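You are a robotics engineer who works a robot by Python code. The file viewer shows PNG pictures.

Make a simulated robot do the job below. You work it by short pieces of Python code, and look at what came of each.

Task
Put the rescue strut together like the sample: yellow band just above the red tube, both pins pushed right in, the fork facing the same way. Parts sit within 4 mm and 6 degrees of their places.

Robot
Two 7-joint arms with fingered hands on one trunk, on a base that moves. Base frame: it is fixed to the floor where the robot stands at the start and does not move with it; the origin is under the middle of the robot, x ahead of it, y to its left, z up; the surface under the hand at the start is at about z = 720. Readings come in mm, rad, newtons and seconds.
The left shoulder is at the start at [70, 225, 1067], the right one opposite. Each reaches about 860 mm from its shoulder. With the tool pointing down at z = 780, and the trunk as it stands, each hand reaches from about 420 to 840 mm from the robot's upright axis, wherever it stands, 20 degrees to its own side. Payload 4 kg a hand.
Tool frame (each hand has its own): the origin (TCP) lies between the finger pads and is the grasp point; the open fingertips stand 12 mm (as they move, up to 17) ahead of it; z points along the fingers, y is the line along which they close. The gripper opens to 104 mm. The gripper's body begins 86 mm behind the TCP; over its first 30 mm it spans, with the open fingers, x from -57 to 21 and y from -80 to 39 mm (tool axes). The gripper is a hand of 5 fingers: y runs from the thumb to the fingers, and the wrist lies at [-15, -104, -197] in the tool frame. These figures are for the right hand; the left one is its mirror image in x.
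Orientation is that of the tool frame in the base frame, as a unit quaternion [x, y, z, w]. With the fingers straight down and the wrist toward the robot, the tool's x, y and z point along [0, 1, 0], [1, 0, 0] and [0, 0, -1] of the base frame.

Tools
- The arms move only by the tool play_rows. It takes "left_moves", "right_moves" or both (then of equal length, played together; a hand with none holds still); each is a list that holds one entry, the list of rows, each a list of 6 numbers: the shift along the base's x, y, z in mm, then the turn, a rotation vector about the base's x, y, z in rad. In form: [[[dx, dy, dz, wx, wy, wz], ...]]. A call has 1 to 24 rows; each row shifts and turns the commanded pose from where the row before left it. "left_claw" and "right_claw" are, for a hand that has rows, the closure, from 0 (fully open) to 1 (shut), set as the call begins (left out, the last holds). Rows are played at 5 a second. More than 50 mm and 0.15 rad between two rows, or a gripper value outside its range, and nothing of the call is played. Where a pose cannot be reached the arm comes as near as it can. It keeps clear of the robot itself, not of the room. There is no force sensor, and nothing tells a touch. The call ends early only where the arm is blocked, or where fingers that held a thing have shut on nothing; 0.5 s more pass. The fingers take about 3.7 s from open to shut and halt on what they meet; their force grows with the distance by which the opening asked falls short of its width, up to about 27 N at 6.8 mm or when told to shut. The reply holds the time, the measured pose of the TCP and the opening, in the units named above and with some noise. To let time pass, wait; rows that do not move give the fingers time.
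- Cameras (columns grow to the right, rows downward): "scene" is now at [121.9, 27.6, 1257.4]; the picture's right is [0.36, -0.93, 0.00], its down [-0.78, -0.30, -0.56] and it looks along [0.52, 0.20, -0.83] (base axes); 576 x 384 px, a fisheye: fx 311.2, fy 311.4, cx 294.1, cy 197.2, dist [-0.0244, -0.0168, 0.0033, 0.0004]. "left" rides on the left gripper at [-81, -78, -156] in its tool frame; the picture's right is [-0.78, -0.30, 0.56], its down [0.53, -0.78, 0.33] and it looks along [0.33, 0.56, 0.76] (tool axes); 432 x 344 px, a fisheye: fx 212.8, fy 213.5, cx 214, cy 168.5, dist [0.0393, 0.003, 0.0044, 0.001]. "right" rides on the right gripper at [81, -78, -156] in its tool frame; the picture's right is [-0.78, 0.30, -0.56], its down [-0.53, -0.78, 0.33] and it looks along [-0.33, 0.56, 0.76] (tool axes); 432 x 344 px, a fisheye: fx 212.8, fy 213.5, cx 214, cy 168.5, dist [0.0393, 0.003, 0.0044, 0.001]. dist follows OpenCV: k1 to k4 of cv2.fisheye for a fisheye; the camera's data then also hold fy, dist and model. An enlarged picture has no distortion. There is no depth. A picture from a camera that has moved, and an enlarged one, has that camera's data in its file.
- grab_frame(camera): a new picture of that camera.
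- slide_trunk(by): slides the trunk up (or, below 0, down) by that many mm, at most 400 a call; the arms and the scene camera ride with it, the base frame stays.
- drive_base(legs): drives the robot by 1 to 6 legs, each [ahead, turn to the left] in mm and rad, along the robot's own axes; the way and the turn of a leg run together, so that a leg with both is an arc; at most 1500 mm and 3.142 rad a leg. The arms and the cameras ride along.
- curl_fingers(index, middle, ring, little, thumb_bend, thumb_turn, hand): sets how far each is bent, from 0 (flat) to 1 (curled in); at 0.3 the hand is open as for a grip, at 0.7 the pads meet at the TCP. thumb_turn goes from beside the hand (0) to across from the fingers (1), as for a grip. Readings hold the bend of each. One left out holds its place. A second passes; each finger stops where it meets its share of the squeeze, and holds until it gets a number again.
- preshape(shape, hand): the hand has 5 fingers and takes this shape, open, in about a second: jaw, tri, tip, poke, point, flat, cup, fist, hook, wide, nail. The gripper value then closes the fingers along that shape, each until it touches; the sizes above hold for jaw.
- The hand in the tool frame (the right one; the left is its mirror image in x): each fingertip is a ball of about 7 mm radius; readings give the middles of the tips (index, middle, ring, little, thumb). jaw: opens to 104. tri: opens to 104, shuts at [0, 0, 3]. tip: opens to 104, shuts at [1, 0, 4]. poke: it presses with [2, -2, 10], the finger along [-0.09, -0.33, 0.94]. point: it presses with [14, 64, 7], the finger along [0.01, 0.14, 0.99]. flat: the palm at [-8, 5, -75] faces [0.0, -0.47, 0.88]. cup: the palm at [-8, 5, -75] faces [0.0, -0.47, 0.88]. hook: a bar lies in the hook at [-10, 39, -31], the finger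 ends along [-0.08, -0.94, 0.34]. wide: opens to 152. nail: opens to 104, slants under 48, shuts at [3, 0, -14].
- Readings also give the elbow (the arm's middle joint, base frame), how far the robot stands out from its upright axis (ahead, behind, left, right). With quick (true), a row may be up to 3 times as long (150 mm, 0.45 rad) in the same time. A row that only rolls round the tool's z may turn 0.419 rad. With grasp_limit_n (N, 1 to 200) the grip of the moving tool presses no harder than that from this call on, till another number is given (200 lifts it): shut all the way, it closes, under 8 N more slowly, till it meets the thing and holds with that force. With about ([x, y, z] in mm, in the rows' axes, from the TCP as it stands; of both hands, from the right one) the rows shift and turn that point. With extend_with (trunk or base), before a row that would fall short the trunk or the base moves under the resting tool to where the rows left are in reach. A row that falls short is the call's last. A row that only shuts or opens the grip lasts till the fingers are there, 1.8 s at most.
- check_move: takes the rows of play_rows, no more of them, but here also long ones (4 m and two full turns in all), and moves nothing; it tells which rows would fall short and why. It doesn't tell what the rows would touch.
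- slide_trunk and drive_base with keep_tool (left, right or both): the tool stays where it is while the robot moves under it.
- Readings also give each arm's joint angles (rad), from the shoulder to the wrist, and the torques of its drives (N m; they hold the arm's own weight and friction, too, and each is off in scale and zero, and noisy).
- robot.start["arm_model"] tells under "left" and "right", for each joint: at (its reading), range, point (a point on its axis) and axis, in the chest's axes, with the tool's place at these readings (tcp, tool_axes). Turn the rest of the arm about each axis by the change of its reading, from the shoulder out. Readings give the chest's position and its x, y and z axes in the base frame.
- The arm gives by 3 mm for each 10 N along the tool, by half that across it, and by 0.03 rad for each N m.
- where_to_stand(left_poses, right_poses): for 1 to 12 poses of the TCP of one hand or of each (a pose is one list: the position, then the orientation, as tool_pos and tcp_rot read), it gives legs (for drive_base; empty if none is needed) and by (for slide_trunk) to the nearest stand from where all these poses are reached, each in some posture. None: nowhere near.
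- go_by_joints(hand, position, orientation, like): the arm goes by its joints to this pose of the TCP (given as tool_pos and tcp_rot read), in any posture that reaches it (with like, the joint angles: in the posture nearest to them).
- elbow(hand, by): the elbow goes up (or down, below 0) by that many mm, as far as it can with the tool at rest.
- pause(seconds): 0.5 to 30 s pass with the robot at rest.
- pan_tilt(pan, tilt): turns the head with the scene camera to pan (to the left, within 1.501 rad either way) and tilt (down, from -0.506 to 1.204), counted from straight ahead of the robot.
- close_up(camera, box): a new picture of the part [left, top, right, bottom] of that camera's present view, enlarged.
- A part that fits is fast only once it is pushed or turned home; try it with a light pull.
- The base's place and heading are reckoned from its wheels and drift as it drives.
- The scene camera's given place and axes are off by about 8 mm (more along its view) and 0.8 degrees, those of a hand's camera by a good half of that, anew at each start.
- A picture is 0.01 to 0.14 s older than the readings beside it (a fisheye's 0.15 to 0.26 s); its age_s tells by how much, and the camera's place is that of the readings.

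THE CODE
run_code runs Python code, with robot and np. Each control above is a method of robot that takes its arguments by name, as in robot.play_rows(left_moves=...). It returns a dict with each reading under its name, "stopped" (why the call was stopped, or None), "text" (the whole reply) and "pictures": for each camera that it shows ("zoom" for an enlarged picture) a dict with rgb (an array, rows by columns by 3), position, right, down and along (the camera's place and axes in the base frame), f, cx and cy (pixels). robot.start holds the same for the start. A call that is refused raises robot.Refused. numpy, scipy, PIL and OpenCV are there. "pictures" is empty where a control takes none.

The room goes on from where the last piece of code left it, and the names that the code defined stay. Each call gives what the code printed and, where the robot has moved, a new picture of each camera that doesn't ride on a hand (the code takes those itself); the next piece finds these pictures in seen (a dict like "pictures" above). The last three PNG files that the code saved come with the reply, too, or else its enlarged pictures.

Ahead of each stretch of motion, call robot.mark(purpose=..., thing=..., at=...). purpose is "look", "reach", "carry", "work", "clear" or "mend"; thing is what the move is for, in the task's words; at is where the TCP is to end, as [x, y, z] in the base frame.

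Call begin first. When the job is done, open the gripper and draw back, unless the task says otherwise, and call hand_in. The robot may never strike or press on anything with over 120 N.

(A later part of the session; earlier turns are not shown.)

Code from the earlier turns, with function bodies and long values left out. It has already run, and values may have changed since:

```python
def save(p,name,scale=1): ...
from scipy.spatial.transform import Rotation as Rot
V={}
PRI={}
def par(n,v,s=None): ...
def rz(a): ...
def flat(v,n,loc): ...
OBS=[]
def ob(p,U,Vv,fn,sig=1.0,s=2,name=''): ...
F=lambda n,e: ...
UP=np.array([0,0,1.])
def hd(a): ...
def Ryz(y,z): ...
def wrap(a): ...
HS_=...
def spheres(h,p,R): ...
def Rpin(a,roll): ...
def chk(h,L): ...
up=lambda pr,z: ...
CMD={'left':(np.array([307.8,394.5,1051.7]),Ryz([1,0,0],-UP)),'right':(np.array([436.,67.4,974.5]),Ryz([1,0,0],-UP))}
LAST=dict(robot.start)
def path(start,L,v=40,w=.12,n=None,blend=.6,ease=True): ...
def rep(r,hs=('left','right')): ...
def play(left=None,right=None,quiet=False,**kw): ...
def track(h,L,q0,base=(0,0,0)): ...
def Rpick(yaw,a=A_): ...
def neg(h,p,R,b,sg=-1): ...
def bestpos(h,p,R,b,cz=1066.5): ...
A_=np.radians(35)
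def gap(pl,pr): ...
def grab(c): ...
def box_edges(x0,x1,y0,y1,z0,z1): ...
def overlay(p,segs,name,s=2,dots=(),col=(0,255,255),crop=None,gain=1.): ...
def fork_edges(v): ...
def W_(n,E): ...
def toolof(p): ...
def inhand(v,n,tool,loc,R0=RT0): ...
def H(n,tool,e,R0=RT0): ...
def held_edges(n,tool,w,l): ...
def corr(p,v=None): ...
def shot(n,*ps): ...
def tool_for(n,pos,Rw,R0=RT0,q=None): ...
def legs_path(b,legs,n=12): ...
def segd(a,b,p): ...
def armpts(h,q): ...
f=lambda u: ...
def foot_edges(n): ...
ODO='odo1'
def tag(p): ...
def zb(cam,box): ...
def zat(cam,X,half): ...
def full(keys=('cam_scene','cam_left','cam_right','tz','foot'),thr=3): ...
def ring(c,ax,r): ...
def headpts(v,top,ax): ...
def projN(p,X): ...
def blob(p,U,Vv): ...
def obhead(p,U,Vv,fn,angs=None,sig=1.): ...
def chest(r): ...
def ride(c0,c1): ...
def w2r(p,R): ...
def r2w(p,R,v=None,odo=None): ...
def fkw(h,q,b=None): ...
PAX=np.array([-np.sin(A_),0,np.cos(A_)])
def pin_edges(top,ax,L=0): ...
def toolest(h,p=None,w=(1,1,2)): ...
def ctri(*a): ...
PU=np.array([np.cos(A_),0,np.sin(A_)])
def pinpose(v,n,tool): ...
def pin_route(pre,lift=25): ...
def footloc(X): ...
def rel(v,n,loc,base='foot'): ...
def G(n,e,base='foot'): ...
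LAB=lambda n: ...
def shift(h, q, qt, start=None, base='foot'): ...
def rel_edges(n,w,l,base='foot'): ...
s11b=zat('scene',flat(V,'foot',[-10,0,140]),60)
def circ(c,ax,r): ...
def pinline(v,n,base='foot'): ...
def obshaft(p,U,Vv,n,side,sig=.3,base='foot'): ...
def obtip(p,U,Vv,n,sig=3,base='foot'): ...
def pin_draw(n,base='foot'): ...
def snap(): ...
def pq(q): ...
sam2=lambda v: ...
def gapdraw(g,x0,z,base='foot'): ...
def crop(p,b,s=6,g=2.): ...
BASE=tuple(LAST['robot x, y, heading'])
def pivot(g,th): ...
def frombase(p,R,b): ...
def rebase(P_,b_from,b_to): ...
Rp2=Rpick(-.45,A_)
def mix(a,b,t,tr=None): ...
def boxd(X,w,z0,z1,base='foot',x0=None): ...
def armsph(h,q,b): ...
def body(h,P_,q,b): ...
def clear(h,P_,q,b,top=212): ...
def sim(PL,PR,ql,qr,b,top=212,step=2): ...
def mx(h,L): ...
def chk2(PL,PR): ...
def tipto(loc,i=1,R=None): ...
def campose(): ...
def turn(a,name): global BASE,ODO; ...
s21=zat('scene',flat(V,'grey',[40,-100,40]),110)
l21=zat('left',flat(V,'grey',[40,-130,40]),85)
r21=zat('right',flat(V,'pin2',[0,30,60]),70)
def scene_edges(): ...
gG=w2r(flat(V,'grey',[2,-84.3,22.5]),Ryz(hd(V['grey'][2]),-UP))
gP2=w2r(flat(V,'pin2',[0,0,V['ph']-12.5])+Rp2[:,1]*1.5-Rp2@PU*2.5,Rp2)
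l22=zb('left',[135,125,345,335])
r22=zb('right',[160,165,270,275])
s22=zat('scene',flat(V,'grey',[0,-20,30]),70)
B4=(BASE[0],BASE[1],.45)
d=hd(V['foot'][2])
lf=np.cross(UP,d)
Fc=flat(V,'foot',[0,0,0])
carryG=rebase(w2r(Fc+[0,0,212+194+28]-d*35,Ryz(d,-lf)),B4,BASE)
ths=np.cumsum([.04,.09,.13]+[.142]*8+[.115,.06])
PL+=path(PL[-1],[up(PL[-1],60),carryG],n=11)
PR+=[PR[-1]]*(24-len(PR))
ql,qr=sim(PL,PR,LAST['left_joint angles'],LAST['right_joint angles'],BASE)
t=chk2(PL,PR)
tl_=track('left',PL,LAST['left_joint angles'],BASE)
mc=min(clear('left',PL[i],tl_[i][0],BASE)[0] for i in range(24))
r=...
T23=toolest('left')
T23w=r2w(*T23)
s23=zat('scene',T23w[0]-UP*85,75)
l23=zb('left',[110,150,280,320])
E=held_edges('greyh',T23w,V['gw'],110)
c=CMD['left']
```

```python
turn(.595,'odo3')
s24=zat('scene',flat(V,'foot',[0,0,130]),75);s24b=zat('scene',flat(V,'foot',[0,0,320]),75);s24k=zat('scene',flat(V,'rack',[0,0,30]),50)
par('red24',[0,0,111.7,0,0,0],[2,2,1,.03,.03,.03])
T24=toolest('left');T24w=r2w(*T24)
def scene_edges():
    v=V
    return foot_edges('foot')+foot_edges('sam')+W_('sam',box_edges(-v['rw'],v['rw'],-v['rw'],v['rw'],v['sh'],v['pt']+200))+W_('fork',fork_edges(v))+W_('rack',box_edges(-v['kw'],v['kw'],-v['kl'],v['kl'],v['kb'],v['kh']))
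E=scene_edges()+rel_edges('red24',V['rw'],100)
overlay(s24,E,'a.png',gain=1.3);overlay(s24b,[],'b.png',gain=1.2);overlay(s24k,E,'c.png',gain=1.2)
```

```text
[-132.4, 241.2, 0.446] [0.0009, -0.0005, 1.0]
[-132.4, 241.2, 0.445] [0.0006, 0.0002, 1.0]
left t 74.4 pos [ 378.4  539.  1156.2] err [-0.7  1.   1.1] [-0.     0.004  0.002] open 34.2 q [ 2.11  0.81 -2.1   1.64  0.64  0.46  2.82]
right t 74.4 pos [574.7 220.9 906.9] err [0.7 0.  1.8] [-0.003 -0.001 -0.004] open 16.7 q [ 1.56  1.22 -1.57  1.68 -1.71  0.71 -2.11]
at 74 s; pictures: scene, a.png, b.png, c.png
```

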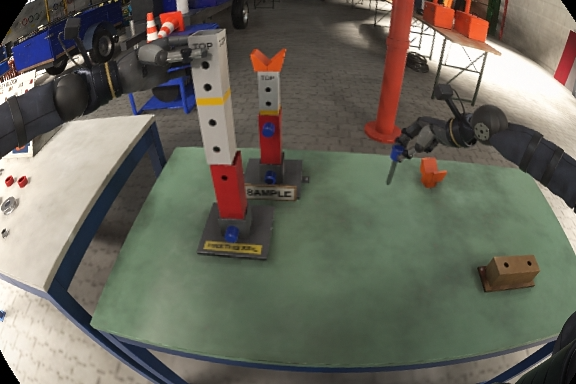

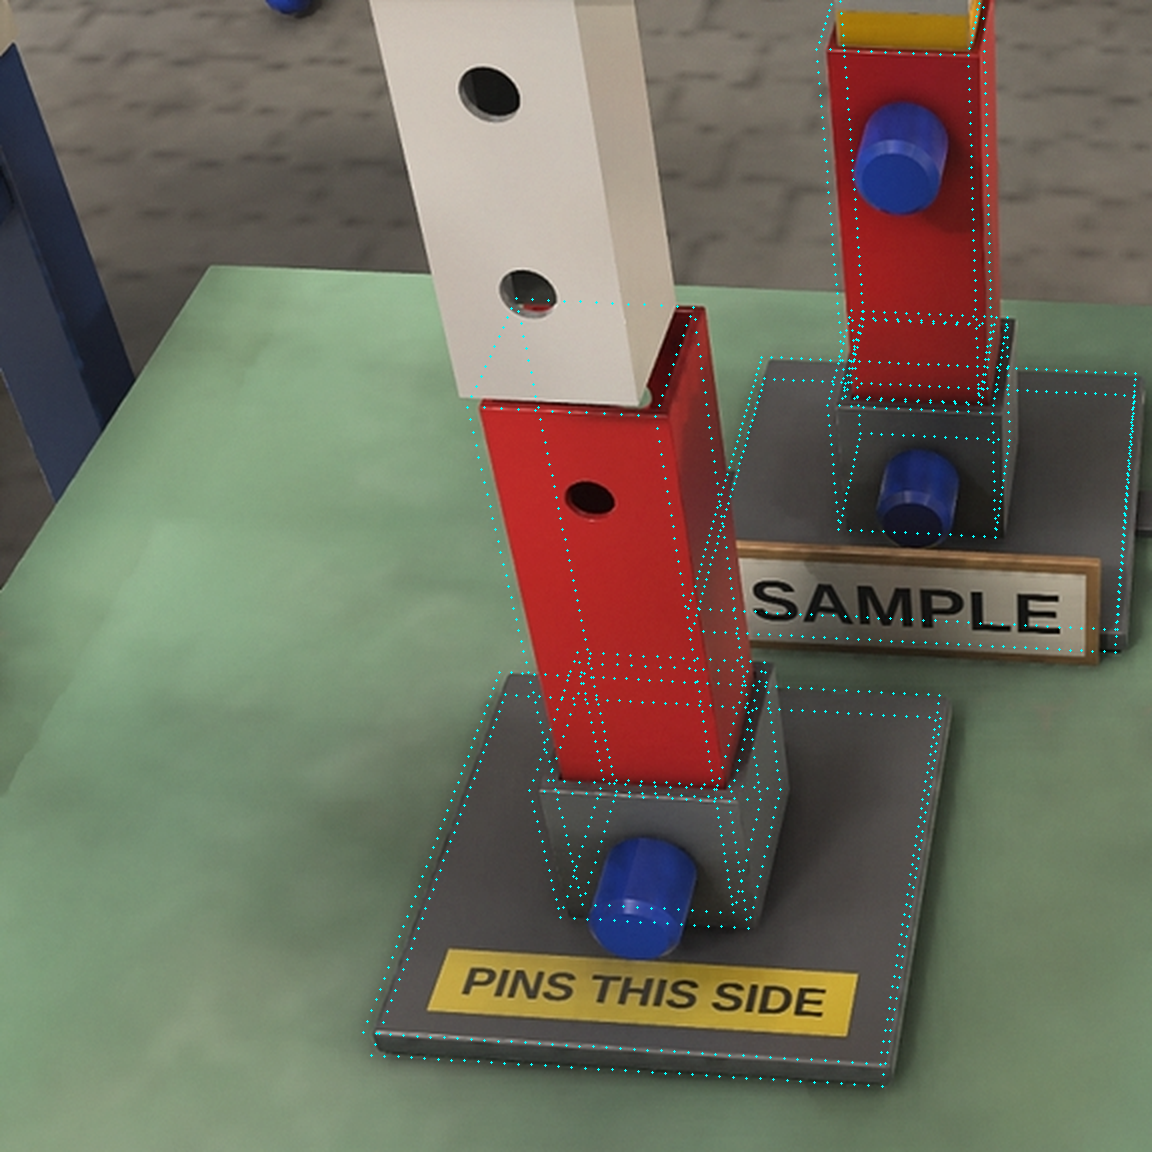

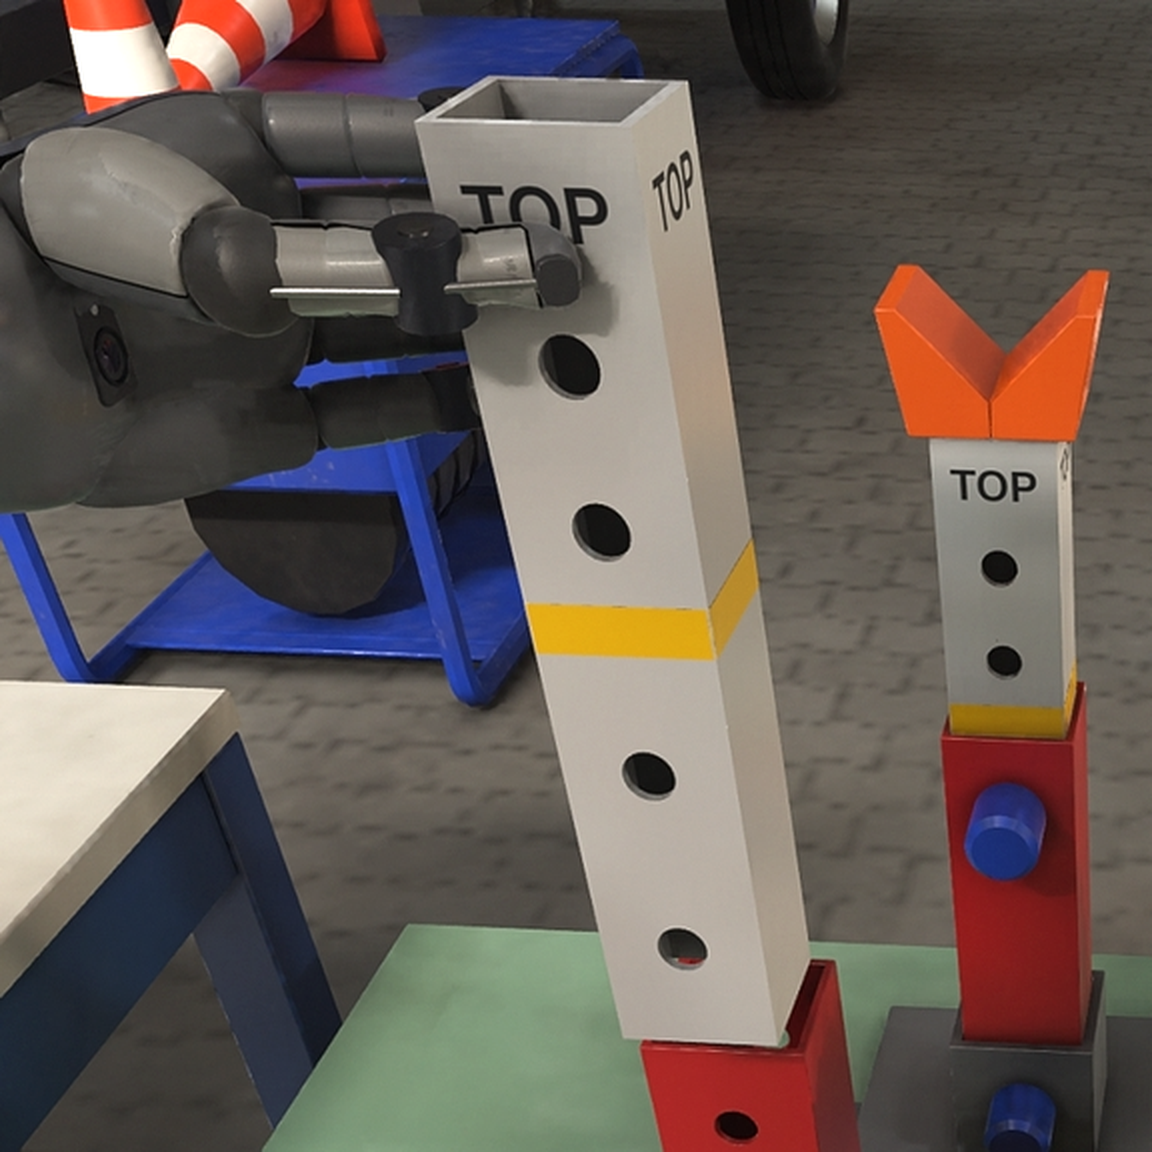

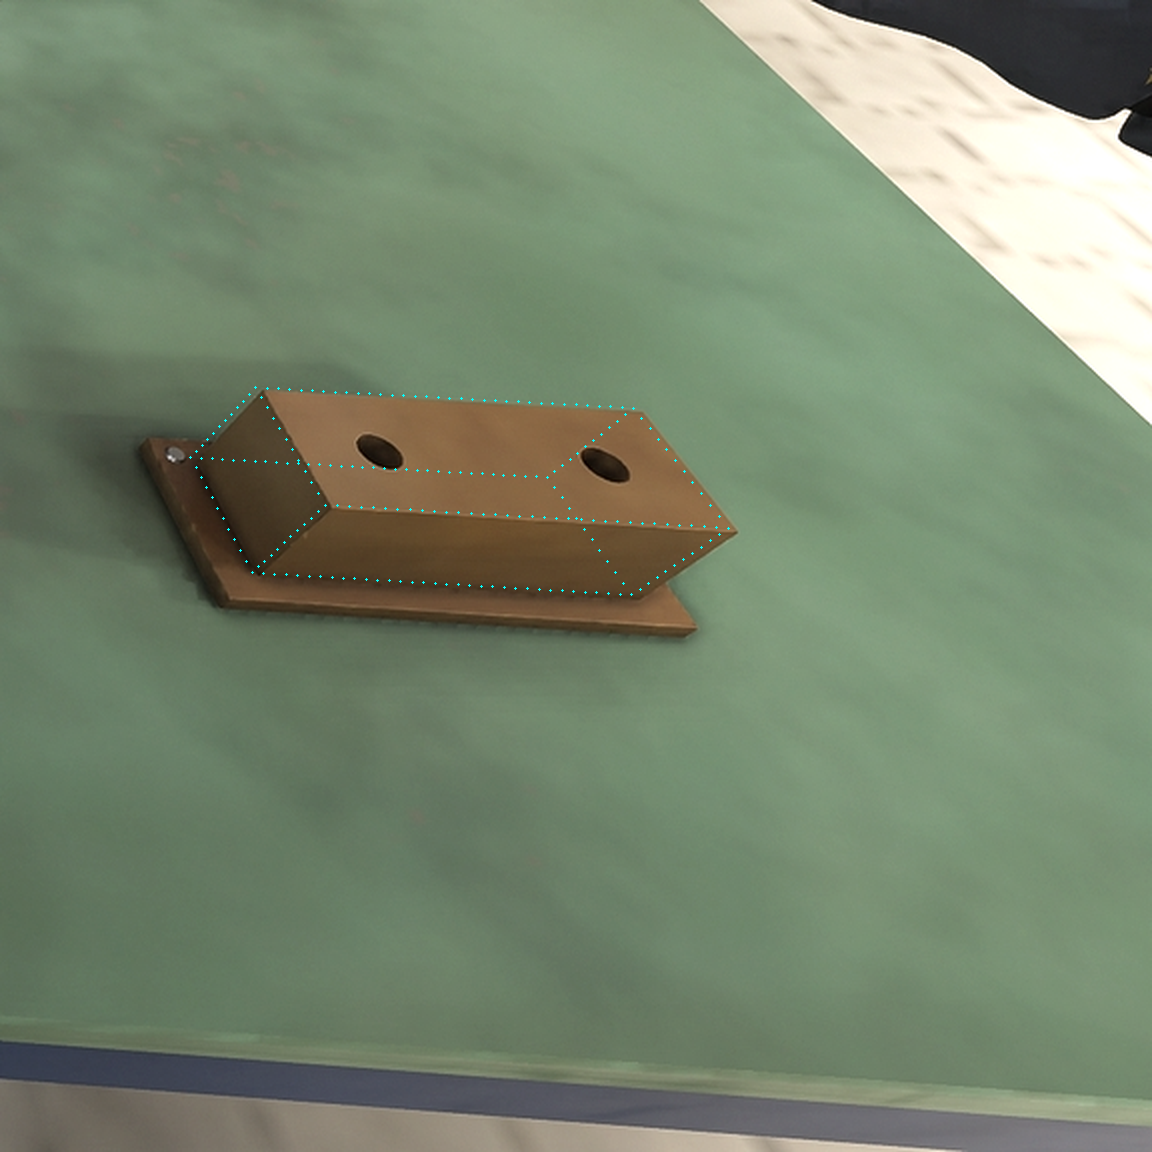

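```python
for uv,n in [((448,949),'lab_FL'),((427,1009),'lab_NL'),((858,974),'lab_FR'),((848,1036),'lab_NR')]: ob(s24,*uv,LAB(n),name=n)
for uv,n,e in [((540,790),'foot','-so,so,sh'),((739,801),'foot','-so,-so,sh'),((827,50),'sam','-rw,rw,pt+2*rl'),((980,55),'sam','-rw,-rw,pt+2*rl')]: ob(s24,*uv,F(n,e),name=e)
for uv,e in [((999,568),'-gw,0,samg-gh[3]'),((1004,662),'-gw,0,samg-gh[2]'),((1085,683),'rw,-rw,pt+2*rl')]: ob(s24b,*uv,F('sam',e),name=e)
for uv,e in [((263,390),'kw,kl,kh'),((331,507),'-kw,kl,kh'),((738,533),'-kw,-kl,kh'),((643,412),'kw,-kl,kh')]: ob(s24k,*uv,F('rack',e),name=e)
ob(s24k,175,454,lambda v:v['screw'])
for uv,e in [((480,407),'-rw,rw,rl'),((669,416),'-rw,-rw,rl'),((705,308),'rw,-rw,rl'),((590,501),'-rw,0,rl-30')]: ob(s24,*uv,G('red24',e),name=e)
OBS.append(dict(p=s24,res=lambda v,c:(rz(-v['foot'][2])@(rel(v,'red24',[0,0,-70])-flat(v,'foot',[0,0,v['pt']+30]))),sig=.5,name='seat'))
par('grey24',[-38,-3,350,0,0,0],[10,10,10,.2,.2,.2])
for uv,e in [((415,123),'-gw,gw,gl'),((635,128),'-gw,-gw,gl'),((688,81),'gw,-gw,gl'),((488,76),'gw,gw,gl'),((623,1038),'-gw,gw,-gl'),((779,1045),'-gw,-gw,-gl'),((569,367),'-gw,0,-gh[3]'),((601,532),'-gw,0,-gh[2]'),((649,776),'-gw,0,-gh[1]'),((682,948),'-gw,0,-gh[0]')]: ob(s24b,*uv,G('grey24',e),name=e)
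par('gi',18.5,2)
for uv,e in [((435,119),'-gi,gi,gl'),((622,123),'-gi,-gi,gl'),((671,83),'gi,-gi,gl'),((497,79),'gi,gi,gl')]: ob(s24b,*uv,G('grey24',e),1.5,name=e)
for uv,e in [((446,363),'-ri,ri,rl'),((656,365),'-ri,-ri,rl'),((694,244),'ri,-ri,rl'),((495,243),'ri,ri,rl')]: ob(s11b,*uv,G('red11',e),name=e)
full(('foot','red24','grey24','gw','gi','ri','rw','fs'),thr=4)
T24w=r2w(*T24);print(T24w[1].T@(rel(V,'grey24',[0,0,0])-T24w[0]))
E=rel_edges('red24',V['rw'],100)+rel_edges('grey24',V['gw'],110)
r24=zat('right',flat(V,'foot',[-20,0,240]),60);overlay(r24,E,'a.png',gain=1.3)
l24=zb('left',[110,150,280,320]);overlay(l24,E,'b.png',gain=1.3)
```

```text
rms 0.7105268342732608
foot [414.3531, 549.0542, 0.2167]
red24 [0.0569, -0.0483, 111.4231, 0.0021, 0.0018, 0.003]
grey24 [-36.4238, -7.1935, 351.4971, -0.0006, 0.0157, 0.0051]
gw 21.4572
gi 18.6676
ri 21.9322
rw 24.709
fs 17.3761
odo3 [4.1597, -0.1967, -0.0011]
 big 32 pl_NR scene [-4.1 -1. ]
[83.699 -3.719  2.956]
at 74 s; pictures: a.png, b.png
```

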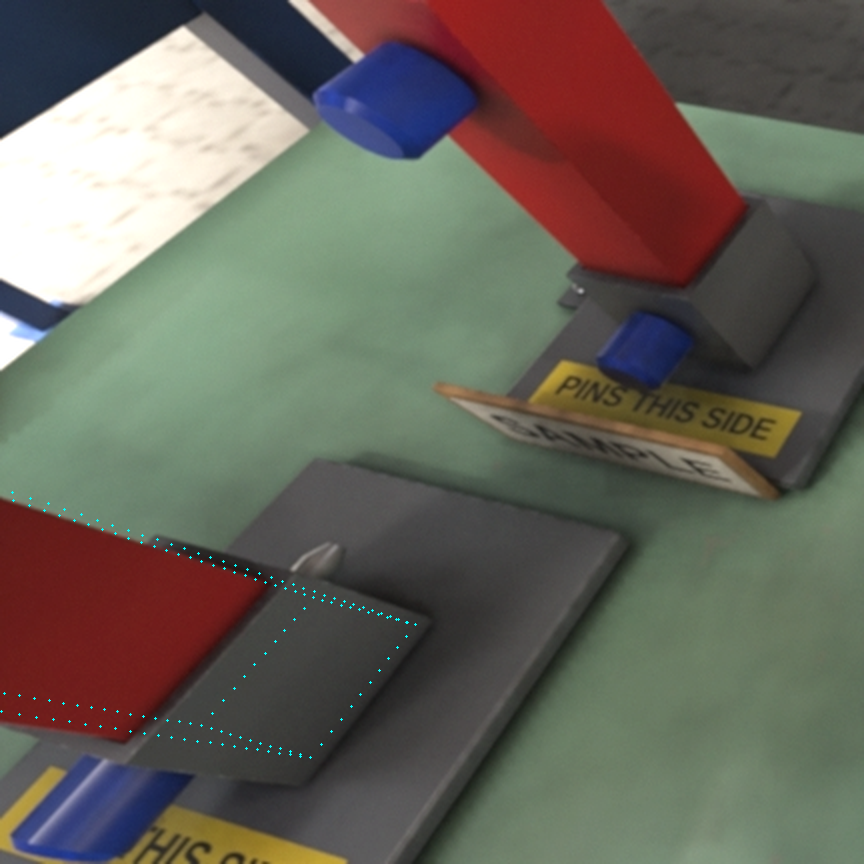

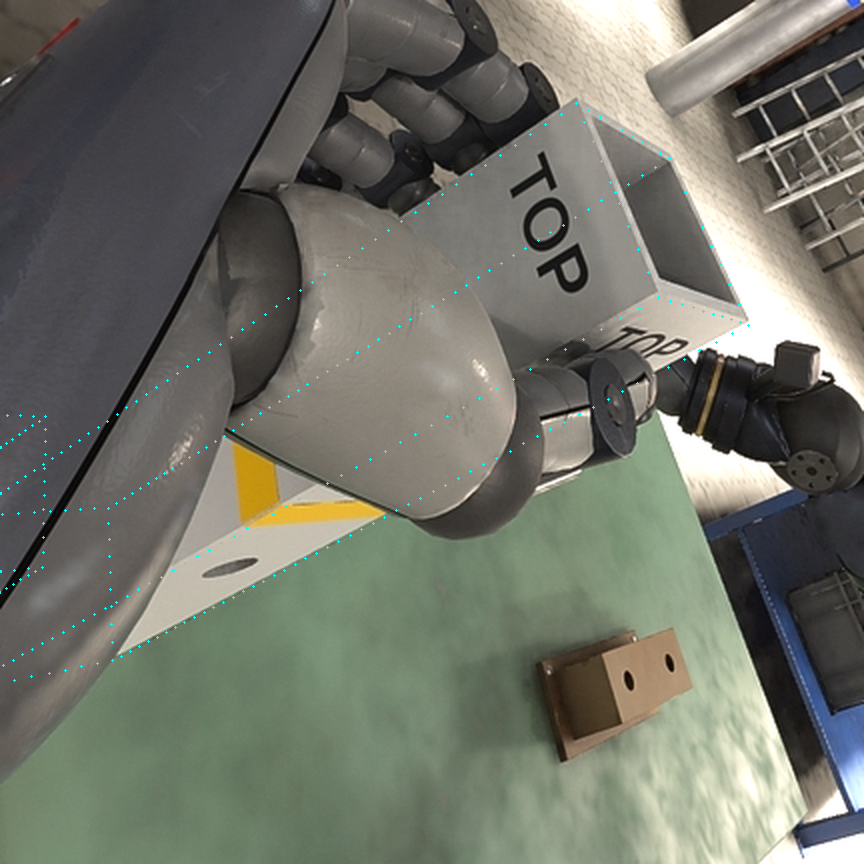

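```python
d=hd(V['foot'][2]);lf=np.cross(UP,d);Fc=flat(V,'foot',[0,0,0]);dr=rz(-V[ODO][2])@d;lfr=np.cross(UP,dr)
cam0=campose()[0]
def vis(P_,q,X):
    Ap=armpts('right',q)@rz(BASE[2]).T+[BASE[0],BASE[1],0];t=np.linspace(0,1,25)[:,None]
    S=np.vstack([Ap[1]+(Ap[2]-Ap[1])*t,spheres('right',*P_)[0][9:16]]);r_=np.r_[np.full(25,42.),HS_[9:16,3]]
    return round(min(segd(cam0,X,s_)-k for s_,k in zip(S,r_)))
def pin_route2(pre,n=20):
    qa=np.array(LAST['right_joint angles']);side=(pre[0]-lfr*45-dr*8,pre[1])
    qb=bestpos('right',*side,BASE)[1]
    JP=[fkw('right',qa+(qb-qa)*t) for t in np.linspace(0,1,9)];a0=CMD['right']
    LP=[((a0[0]+(side[0]-a0[0])*t)*.7+.3*j[0],j[1]) for t,j in zip(np.linspace(0,1,9),JP)]
    return path(a0,LP[1:-1]+[side,pre],n=n)
for ro in (-25,-15,-5,5,12,20):
    pre=w2r(Fc+[0,0,184]-d*142,Rpin(A_-.05,np.radians(ro)))
    PR=pin_route2(pre);PR2=PR+[(pre[0]+dr*x,pre[1]) for x in (20,50,75,100)]
    tr_=track('right',PR2,LAST['right_joint angles'],BASE)
    print(ro,'e',round(max(x[1] for x in tr_),3),tr_[19][0].round(2),tr_[-1][0].round(2),tr_[19][2].round())
    print('   vis pre',[vis(PR2[19],tr_[19][0],w2r(flat(V,'foot',l),np.eye(3))[0]) for l in ([-25,0,212],[-25,0,182],[-50,0,182],[-90,0,182])],'near',[vis(PR2[20],tr_[20][0],w2r(flat(V,'foot',l),np.eye(3))[0]) for l in ([-25,0,212],[-25,0,182],[-60,0,182])],chk('right',PR2)[:120].split('\n')[0])
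```

```text
-25 e 0.424 [ 2.39 -0.37 -2.54  2.25 -2.83  1.39 -1.01] [ 2.22 -0.15 -2.54  2.04 -2.83  1.16 -1.16] [ 169.  280. 1277.]
   vis pre [32, 30, 31, 12] near [29, 27, 14] right hand would fall short: row 15, 16, 17, 18, 22, 23, 24 (row 15: joint 3, 5 at its end (1 is at the shoulder); short
-15 e 0.322 [ 2.46 -0.37 -2.51  2.23 -2.83  1.18 -1.18] [ 1.95  0.24 -2.22  2.   -2.83  0.98 -1.97] [ 155.  274. 1292.]
   vis pre [25, 22, 23, 11] near [32, 28, 12] right hand would fall short: row 14, 15, 16, 17, 18 (row 14: joint 5 at its end (1 is at the shoulder); short by 7.0 mm 
-5 e 0.036 [ 1.87  0.17 -2.01  2.19 -2.83  1.27 -2.3 ] [ 1.85  0.28 -2.04  1.95 -2.83  0.95 -2.41] [ 329.  171. 1155.]
   vis pre [54, 39, 29, 10] near [41, 26, 11] every row is in reach
5 e 0.0 [ 1.79  0.16 -1.87  2.13 -2.65  1.32 -2.6 ] [ 1.79  0.27 -1.91  1.9  -2.64  1.02 -2.75] [ 333.  176. 1134.]
   vis pre [44, 33, 25, 6] near [36, 22, 6] every row is in reach
12 e 0.0 [ 1.83  0.12 -1.86  2.09 -2.51  1.33 -2.71] [ 1.81  0.22 -1.9   1.86 -2.5   1.05 -2.89] [ 326.  188. 1145.]
   vis pre [28, 17, 12, 3] near [21, 10, 2] every row is in reach
20 e 0.0 [ 1.87  0.06 -1.86  2.02 -2.36  1.34 -2.82] [ 1.91  0.14 -1.98  1.8  -2.33  1.05 -2.97] [ 314.  204. 1160.]
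   vis pre [10, 0, -5, -14] near [5, -7, -15] every row is in reach
at 74 s; pictures: scene
```

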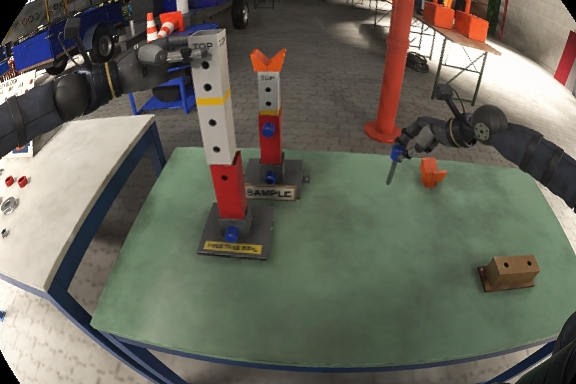

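```python
Rin2=Rpin(A_-.05,np.radians(6))
pre=w2r(Fc+[0,0,184]-d*142,Rin2)
wait=(pre[0]-lfr*60,pre[1])
qa=np.array(LAST['right_joint angles']);qb=bestpos('right',*wait,BASE)[1];a0=CMD['right']
JP=[fkw('right',qa+(qb-qa)*t) for t in np.linspace(0,1,9)]
LP=[((a0[0]+(wait[0]-a0[0])*t)*.7+.3*j[0],j[1]) for t,j in zip(np.linspace(0,1,9),JP)]
PR=path(a0,LP[1:-1]+[wait],n=18)
rq=V['red24']
def inred(z,q=None):
    q=V['red24'] if q is None else q
    return np.r_[q[:3]+Rot.from_rotvec(q[3:]).apply([0,0,z]),q[3:]]
hovG=shift('left',V['grey24'],inred(100+110+6))
PL=path(CMD['left'],[up(hovG,14),hovG],n=6,blend=.2);PL+=[PL[-1]]*12
sim(PL,PR,LAST['left_joint angles'],LAST['right_joint angles'],BASE,step=3)
print([footloc(r2w(p,R)[0]+R@PAX*95).round().tolist() for p,R in PR[8:]])
t=chk2(PL,PR);print(t,mx('right',PR))
if 'every row' in t and mx('right',PR)[1]<.15:
    r=play(left=PL,right=PR);print(r['left_fingertips'],r['right_fingertips'])
    par('grey25',inred(216),[3,3,3,.01,.01,.01])
    E=rel_edges('red24',V['rw'],100)+rel_edges('grey25',V['gw'],110)
    s25=zat('scene',flat(V,'foot',[-10,0,225]),40);r25=zat('right',flat(V,'foot',[-20,0,225]),45)
    overlay(s25,[],'a.png',gain=1.2);overlay(r25,[],'b.png',gain=1.2)
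    s25b=zat('scene',flat(V,'foot',[0,0,320]),75);overlay(s25b,E,'c.png')
```

```text
0 L [-28.  -4. 433.] (164, 126, 288) [ -63.  768. 1178.] R [  84. -347.  184.] (323, 249, 181) gap 334 e 0.0
3 L [  0.   1. 422.] (155, 101, 288) [ -38.  761. 1171.] R [  44. -282.  183.] (243, 171, 192) gap 284 e 0.0
6 L [  3.   2. 410.] (144, 96, 288) [ -35.  762. 1164.] R [   1. -221.  182.] (155, 133, 190) gap 236 e 0.0
9 L [  3.   2. 410.] (144, 96, 288) [ -35.  762. 1164.] R [ -42. -169.  182.] (88, 139, 189) gap 192 e 0.0
12 L [  3.   2. 410.] (144, 96, 288) [ -35.  762. 1164.] R [ -84. -121.  183.] (57, 187, 189) gap 165 e 0.0
15 L [  3.   2. 410.] (144, 96, 288) [ -35.  762. 1164.] R [-126.  -77.  184.] (90, 255, 181) gap 169 e 0.0
17 L [  3.   2. 410.] (144, 96, 288) [ -35.  762. 1164.] R [-142.  -60.  184.] (115, 283, 175) gap 181 e 0.0
[[27.0, -224.0, 115.0], [22.0, -206.0, 123.0], [15.0, -188.0, 131.0], [8.0, -169.0, 140.0], [-0.0, -149.0, 149.0], [-9.0, -129.0, 158.0], [-20.0, -107.0, 168.0], [-31.0, -86.0, 177.0], [-42.0, -68.0, 185.0], [-47.0, -59.0, 189.0]]
every row is in reach
left fingertips at the last pose, as now bent (base frame): [[436.0, 554.0, 1139.0], [436.0, 555.0, 1123.0], [435.0, 558.0, 1106.0], [449.0, 572.0, 1091.0], [385.0, 544.0, 1133.0]]
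right fingertips at the last pose, as now bent (base frame): [[280.0, 476.0, 895.0], [287.0, 477.0, 909.0], [243.0, 454.0, 961.0], [244.0, 454.0, 974.0], [290.0, 444.0, 906.0]] (np.float64(27.4), np.float64(0.138))
left t 79.1 pos [ 410.7  553.  1133. ] err [-1.9  0.9  1.9] [0.001 0.001 0.003] open 33.4 q [ 2.    0.74 -2.08  1.49  0.64  0.54  2.78]
right t 79.1 pos [283.5 459.  906.7] err [-0.4 -1.4  1.7] [ 0.    -0.006 -0.003] open 15.8 q [ 1.8   0.33 -1.89  2.32 -2.68  1.35 -2.62]
[[-7.4, 24.2, 3.6], [11.2, 23.4, 2.9], [28.0, 23.9, 0.4], [41.7, 39.7, -11.1], [-1.6, -28.0, 3.2]] [[10.3, 17.9, 4.4], [-8.9, 14.6, 3.2], [-25.3, -3.4, -65.6], [-37.3, -5.4, -70.9], [0.3, -18.2, 3.5]]
at 79 s; pictures: scene, a.png, b.png, c.png
```

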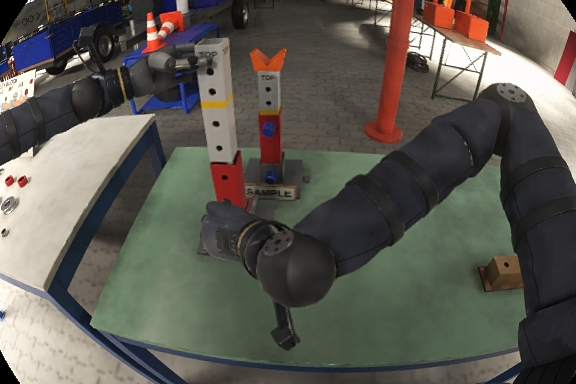

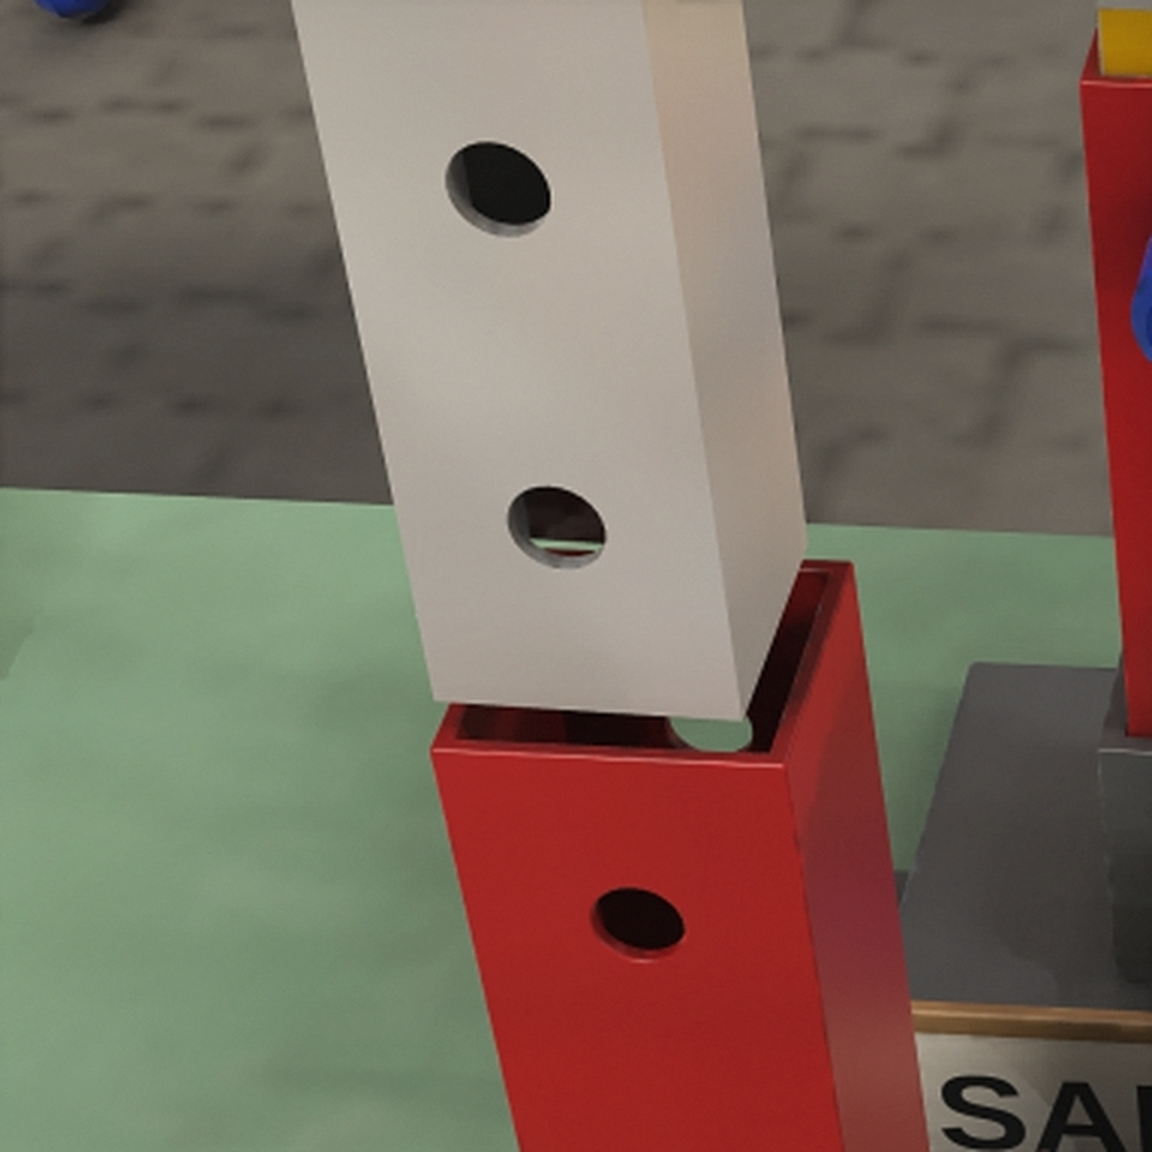

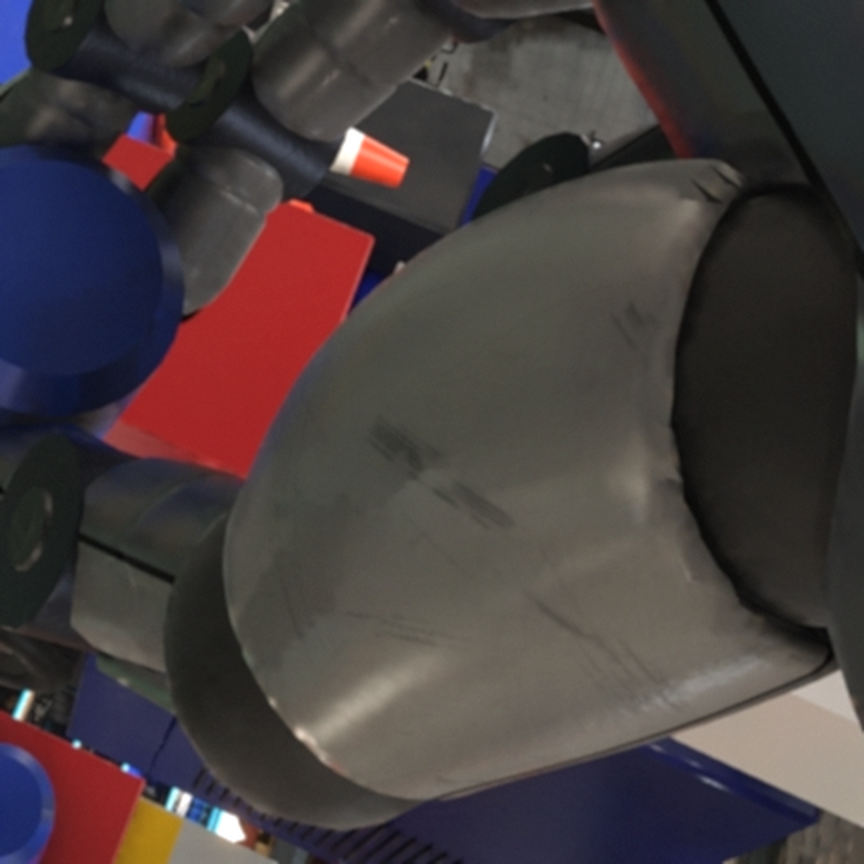

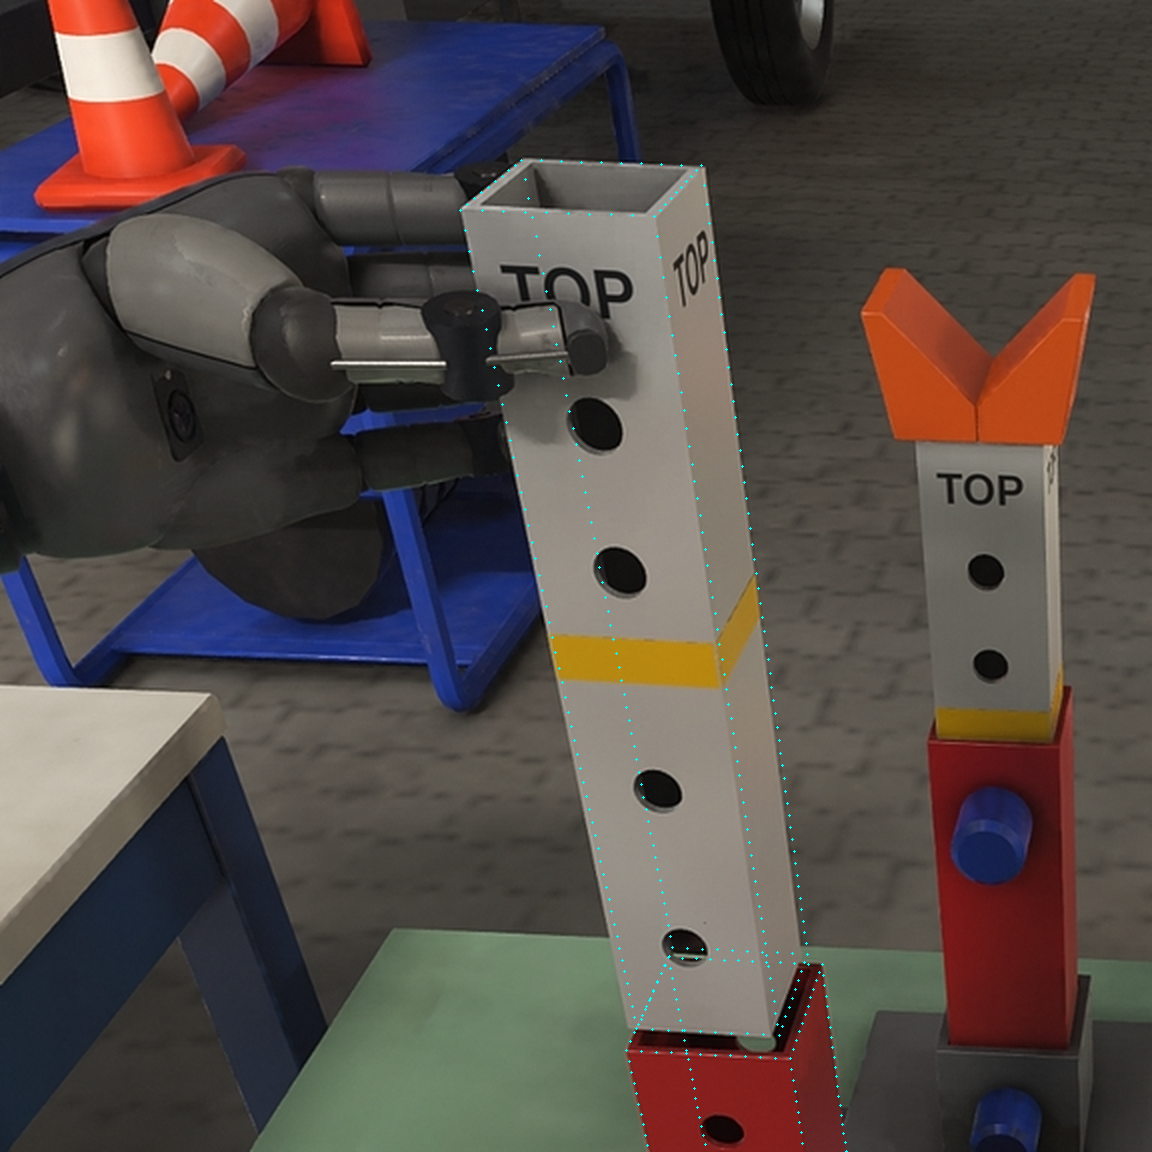

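```python
r25b=zb('right',[205,170,379,344]);overlay(r25b,E,'a.png',gain=1.2)
l25=zb('left',[110,150,280,320]);overlay(l25,E,'b.png',gain=1.3)
l25s=zat('left',flat(V,'sam',[-20,0,300]),60);overlay(l25s,scene_edges(),'c.png',gain=1.2)
```

```text
at 79 s; pictures: a.png, b.png, c.png
```

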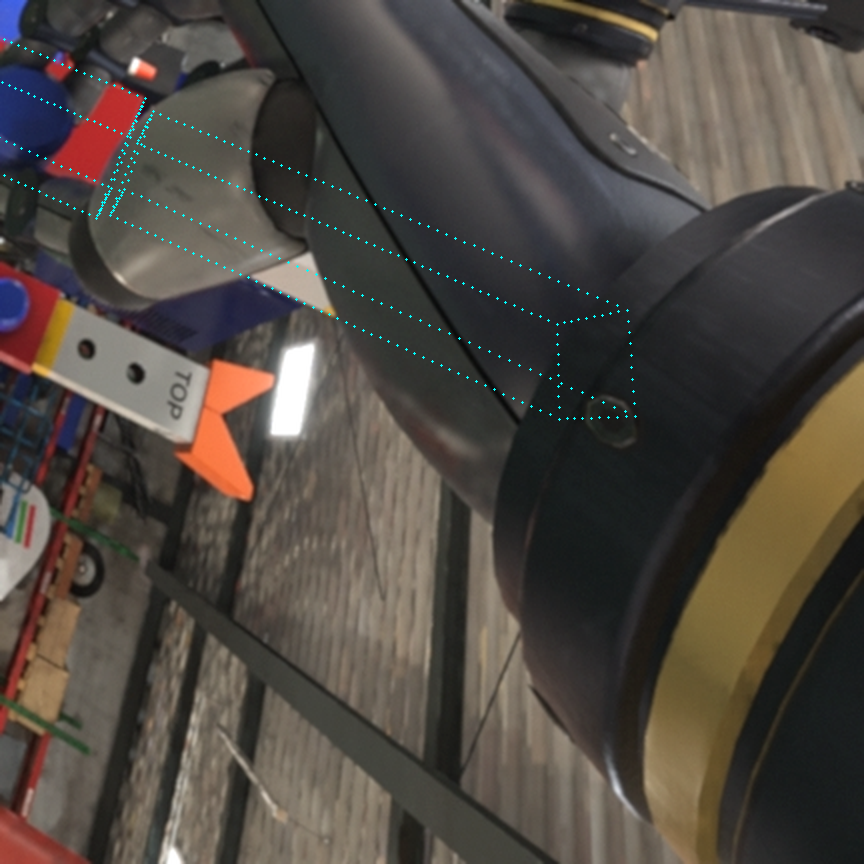

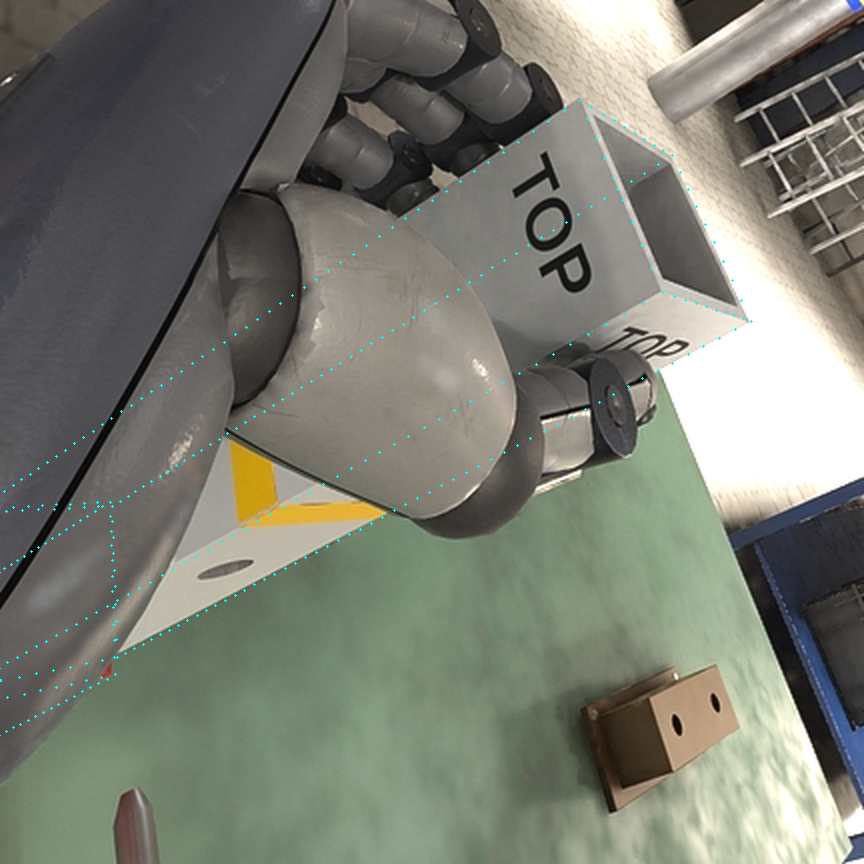

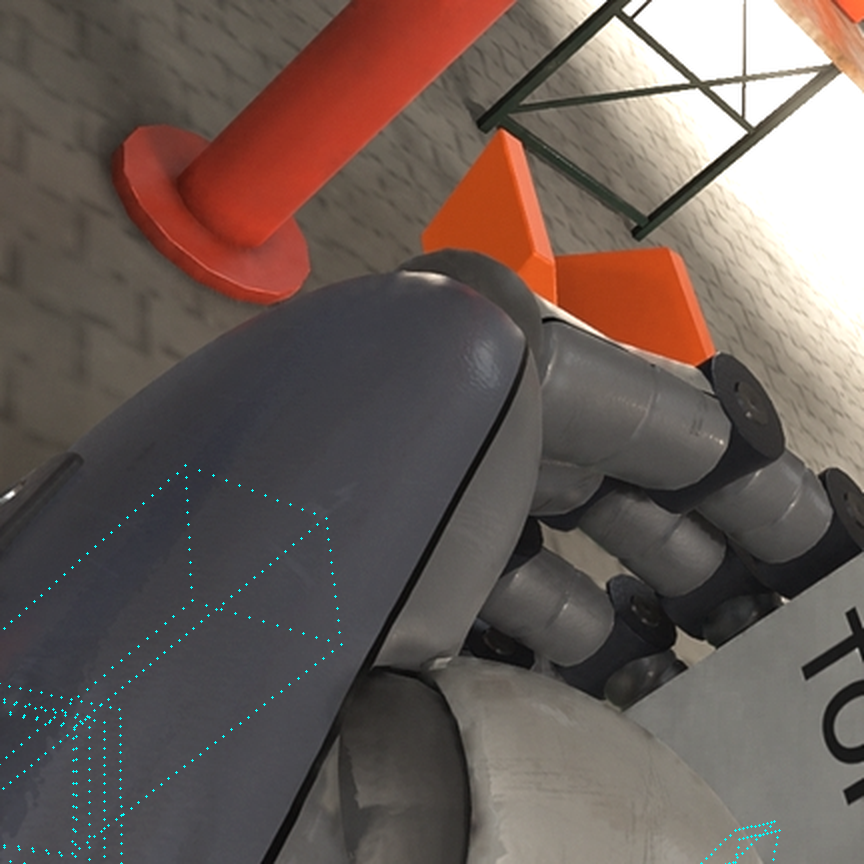

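```python
for uv,e in [((431,750),'-rw,rw,rl'),((784,765),'-rw,-rw,rl'),((853,563),'rw,-rw,rl'),((638,925),'-rw,0,rl-30'),((456,738),'-ri,ri,rl'),((766,752),'-ri,-ri,rl'),((832,574),'ri,-ri,rl')]: ob(s25,*uv,G('red24',e),name=e)
PRI['grey25']=(V['grey25'].copy(),np.array([5,5,5,.05,.05,.05]))
for uv,e in [((434,700),'-gw,gw,-gl'),((744,721),'-gw,-gw,-gl'),((808,544),'gw,-gw,-gl'),((498,189),'-gw,0,-gh[1]'),((557,527),'-gw,0,-gh[0]')]: ob(s25,*uv,G('grey25',e),name=e)
for uv,e in [((461,208),'-gw,gw,gl'),((655,215),'-gw,-gw,gl'),((706,165),'gw,-gw,gl'),((525,158),'gw,gw,gl'),((594,425),'-gw,0,-gh[3]'),((620,573),'-gw,0,-gh[2]')]: ob(s25b,*uv,G('grey25',e),name=e)
for uv,e in [((583,98),'gw,gw,gl'),((660,291),'-gw,gw,gl'),((750,321),'-gw,-gw,gl'),((225,571),'-gw,0,-gh[1]')]: ob(l25,*uv,G('grey25',e),1.3,name=e)
for uv,e in [((648,696),'kw,kl,kh'),((717,665),'kw,-kl,kh'),((739,728),'-kw,-kl,kh'),((672,770),'-kw,kl,kh')]: ob(l25,*uv,F('rack',e),1.3,name=e)
for uv,e in [((501,127),'fd,ft,samg+gl+fh1-fh0'),((421,237),'fd,fw,samg+gl'),((680,255),'fd,-ft,samg+gl+fh1-fh0')]: ob(l25s,*uv,F('sam',e),3,name=e)
ob(r25,374,237,G('red24','-rw,rw,rl'),1.5);ob(r25,142,779,F('sam','-rw,rw,pt+2*rl'),1.5)
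for uv,e in [((86,349),'-gw,0,samg-gh[2]'),((136,373),'-gw,0,samg-gh[3]')]: ob(r25b,*uv,F('sam',e),1.2,name=e)
full(('foot','red24','grey25','gw','gi','ri','rw',l25['shot'],r25['shot']),thr=3.5)
E=rel_edges('red24',V['rw'],100)+rel_edges('grey25',V['gw'],110)
l25z=zb('left',[105,245,177,317]);overlay(l25z,E,'a.png',gain=1.3)
r25z=zb('right',[235,225,307,297]);overlay(r25z,E+[(rel(V,'grey25',[V['gw'],-V['gw'],1.1]),rel(V,'grey25',[-V['gw'],-V['gw'],1.1]))],'b.png',gain=1.2)
def relto(n,loc,m='red24'): q=V[m];return Rot.from_rotvec(q[3:]).inv().apply(footloc(rel(V,n,loc))-q[:3])
print(relto('grey25',[0,0,-V['gl']]))
```

```text
rms 0.7037856802306124
foot [414.2074, 549.0689, 0.2168]
red24 [0.0553, -0.1504, 111.4373, -0.0003, 0.0037, 0.0008]
grey25 [-0.1767, 0.2692, 327.8221, 0.0139, 0.0042, -0.0091]
gw 21.4767
gi 18.6742
ri 21.9204
rw 24.7164
sh33 [0.5401, 0.1827, 0.2343, -0.0011, 0.0014, -0.0014]
sh32 [0.2376, 0.2898, 0.1132, -0.0004, 0.0017, -0.0013]
odo3 [4.0639, -0.1268, -0.0012]
 big 32 pl_NR scene [-4.2 -1. ]
 big 124 tip4 right [ 0.9 -3.6]
 big 128 tip4 left [-1.9 -3.6]
[ -1.088   1.927 106.293]
at 79 s; pictures: a.png, b.png
```

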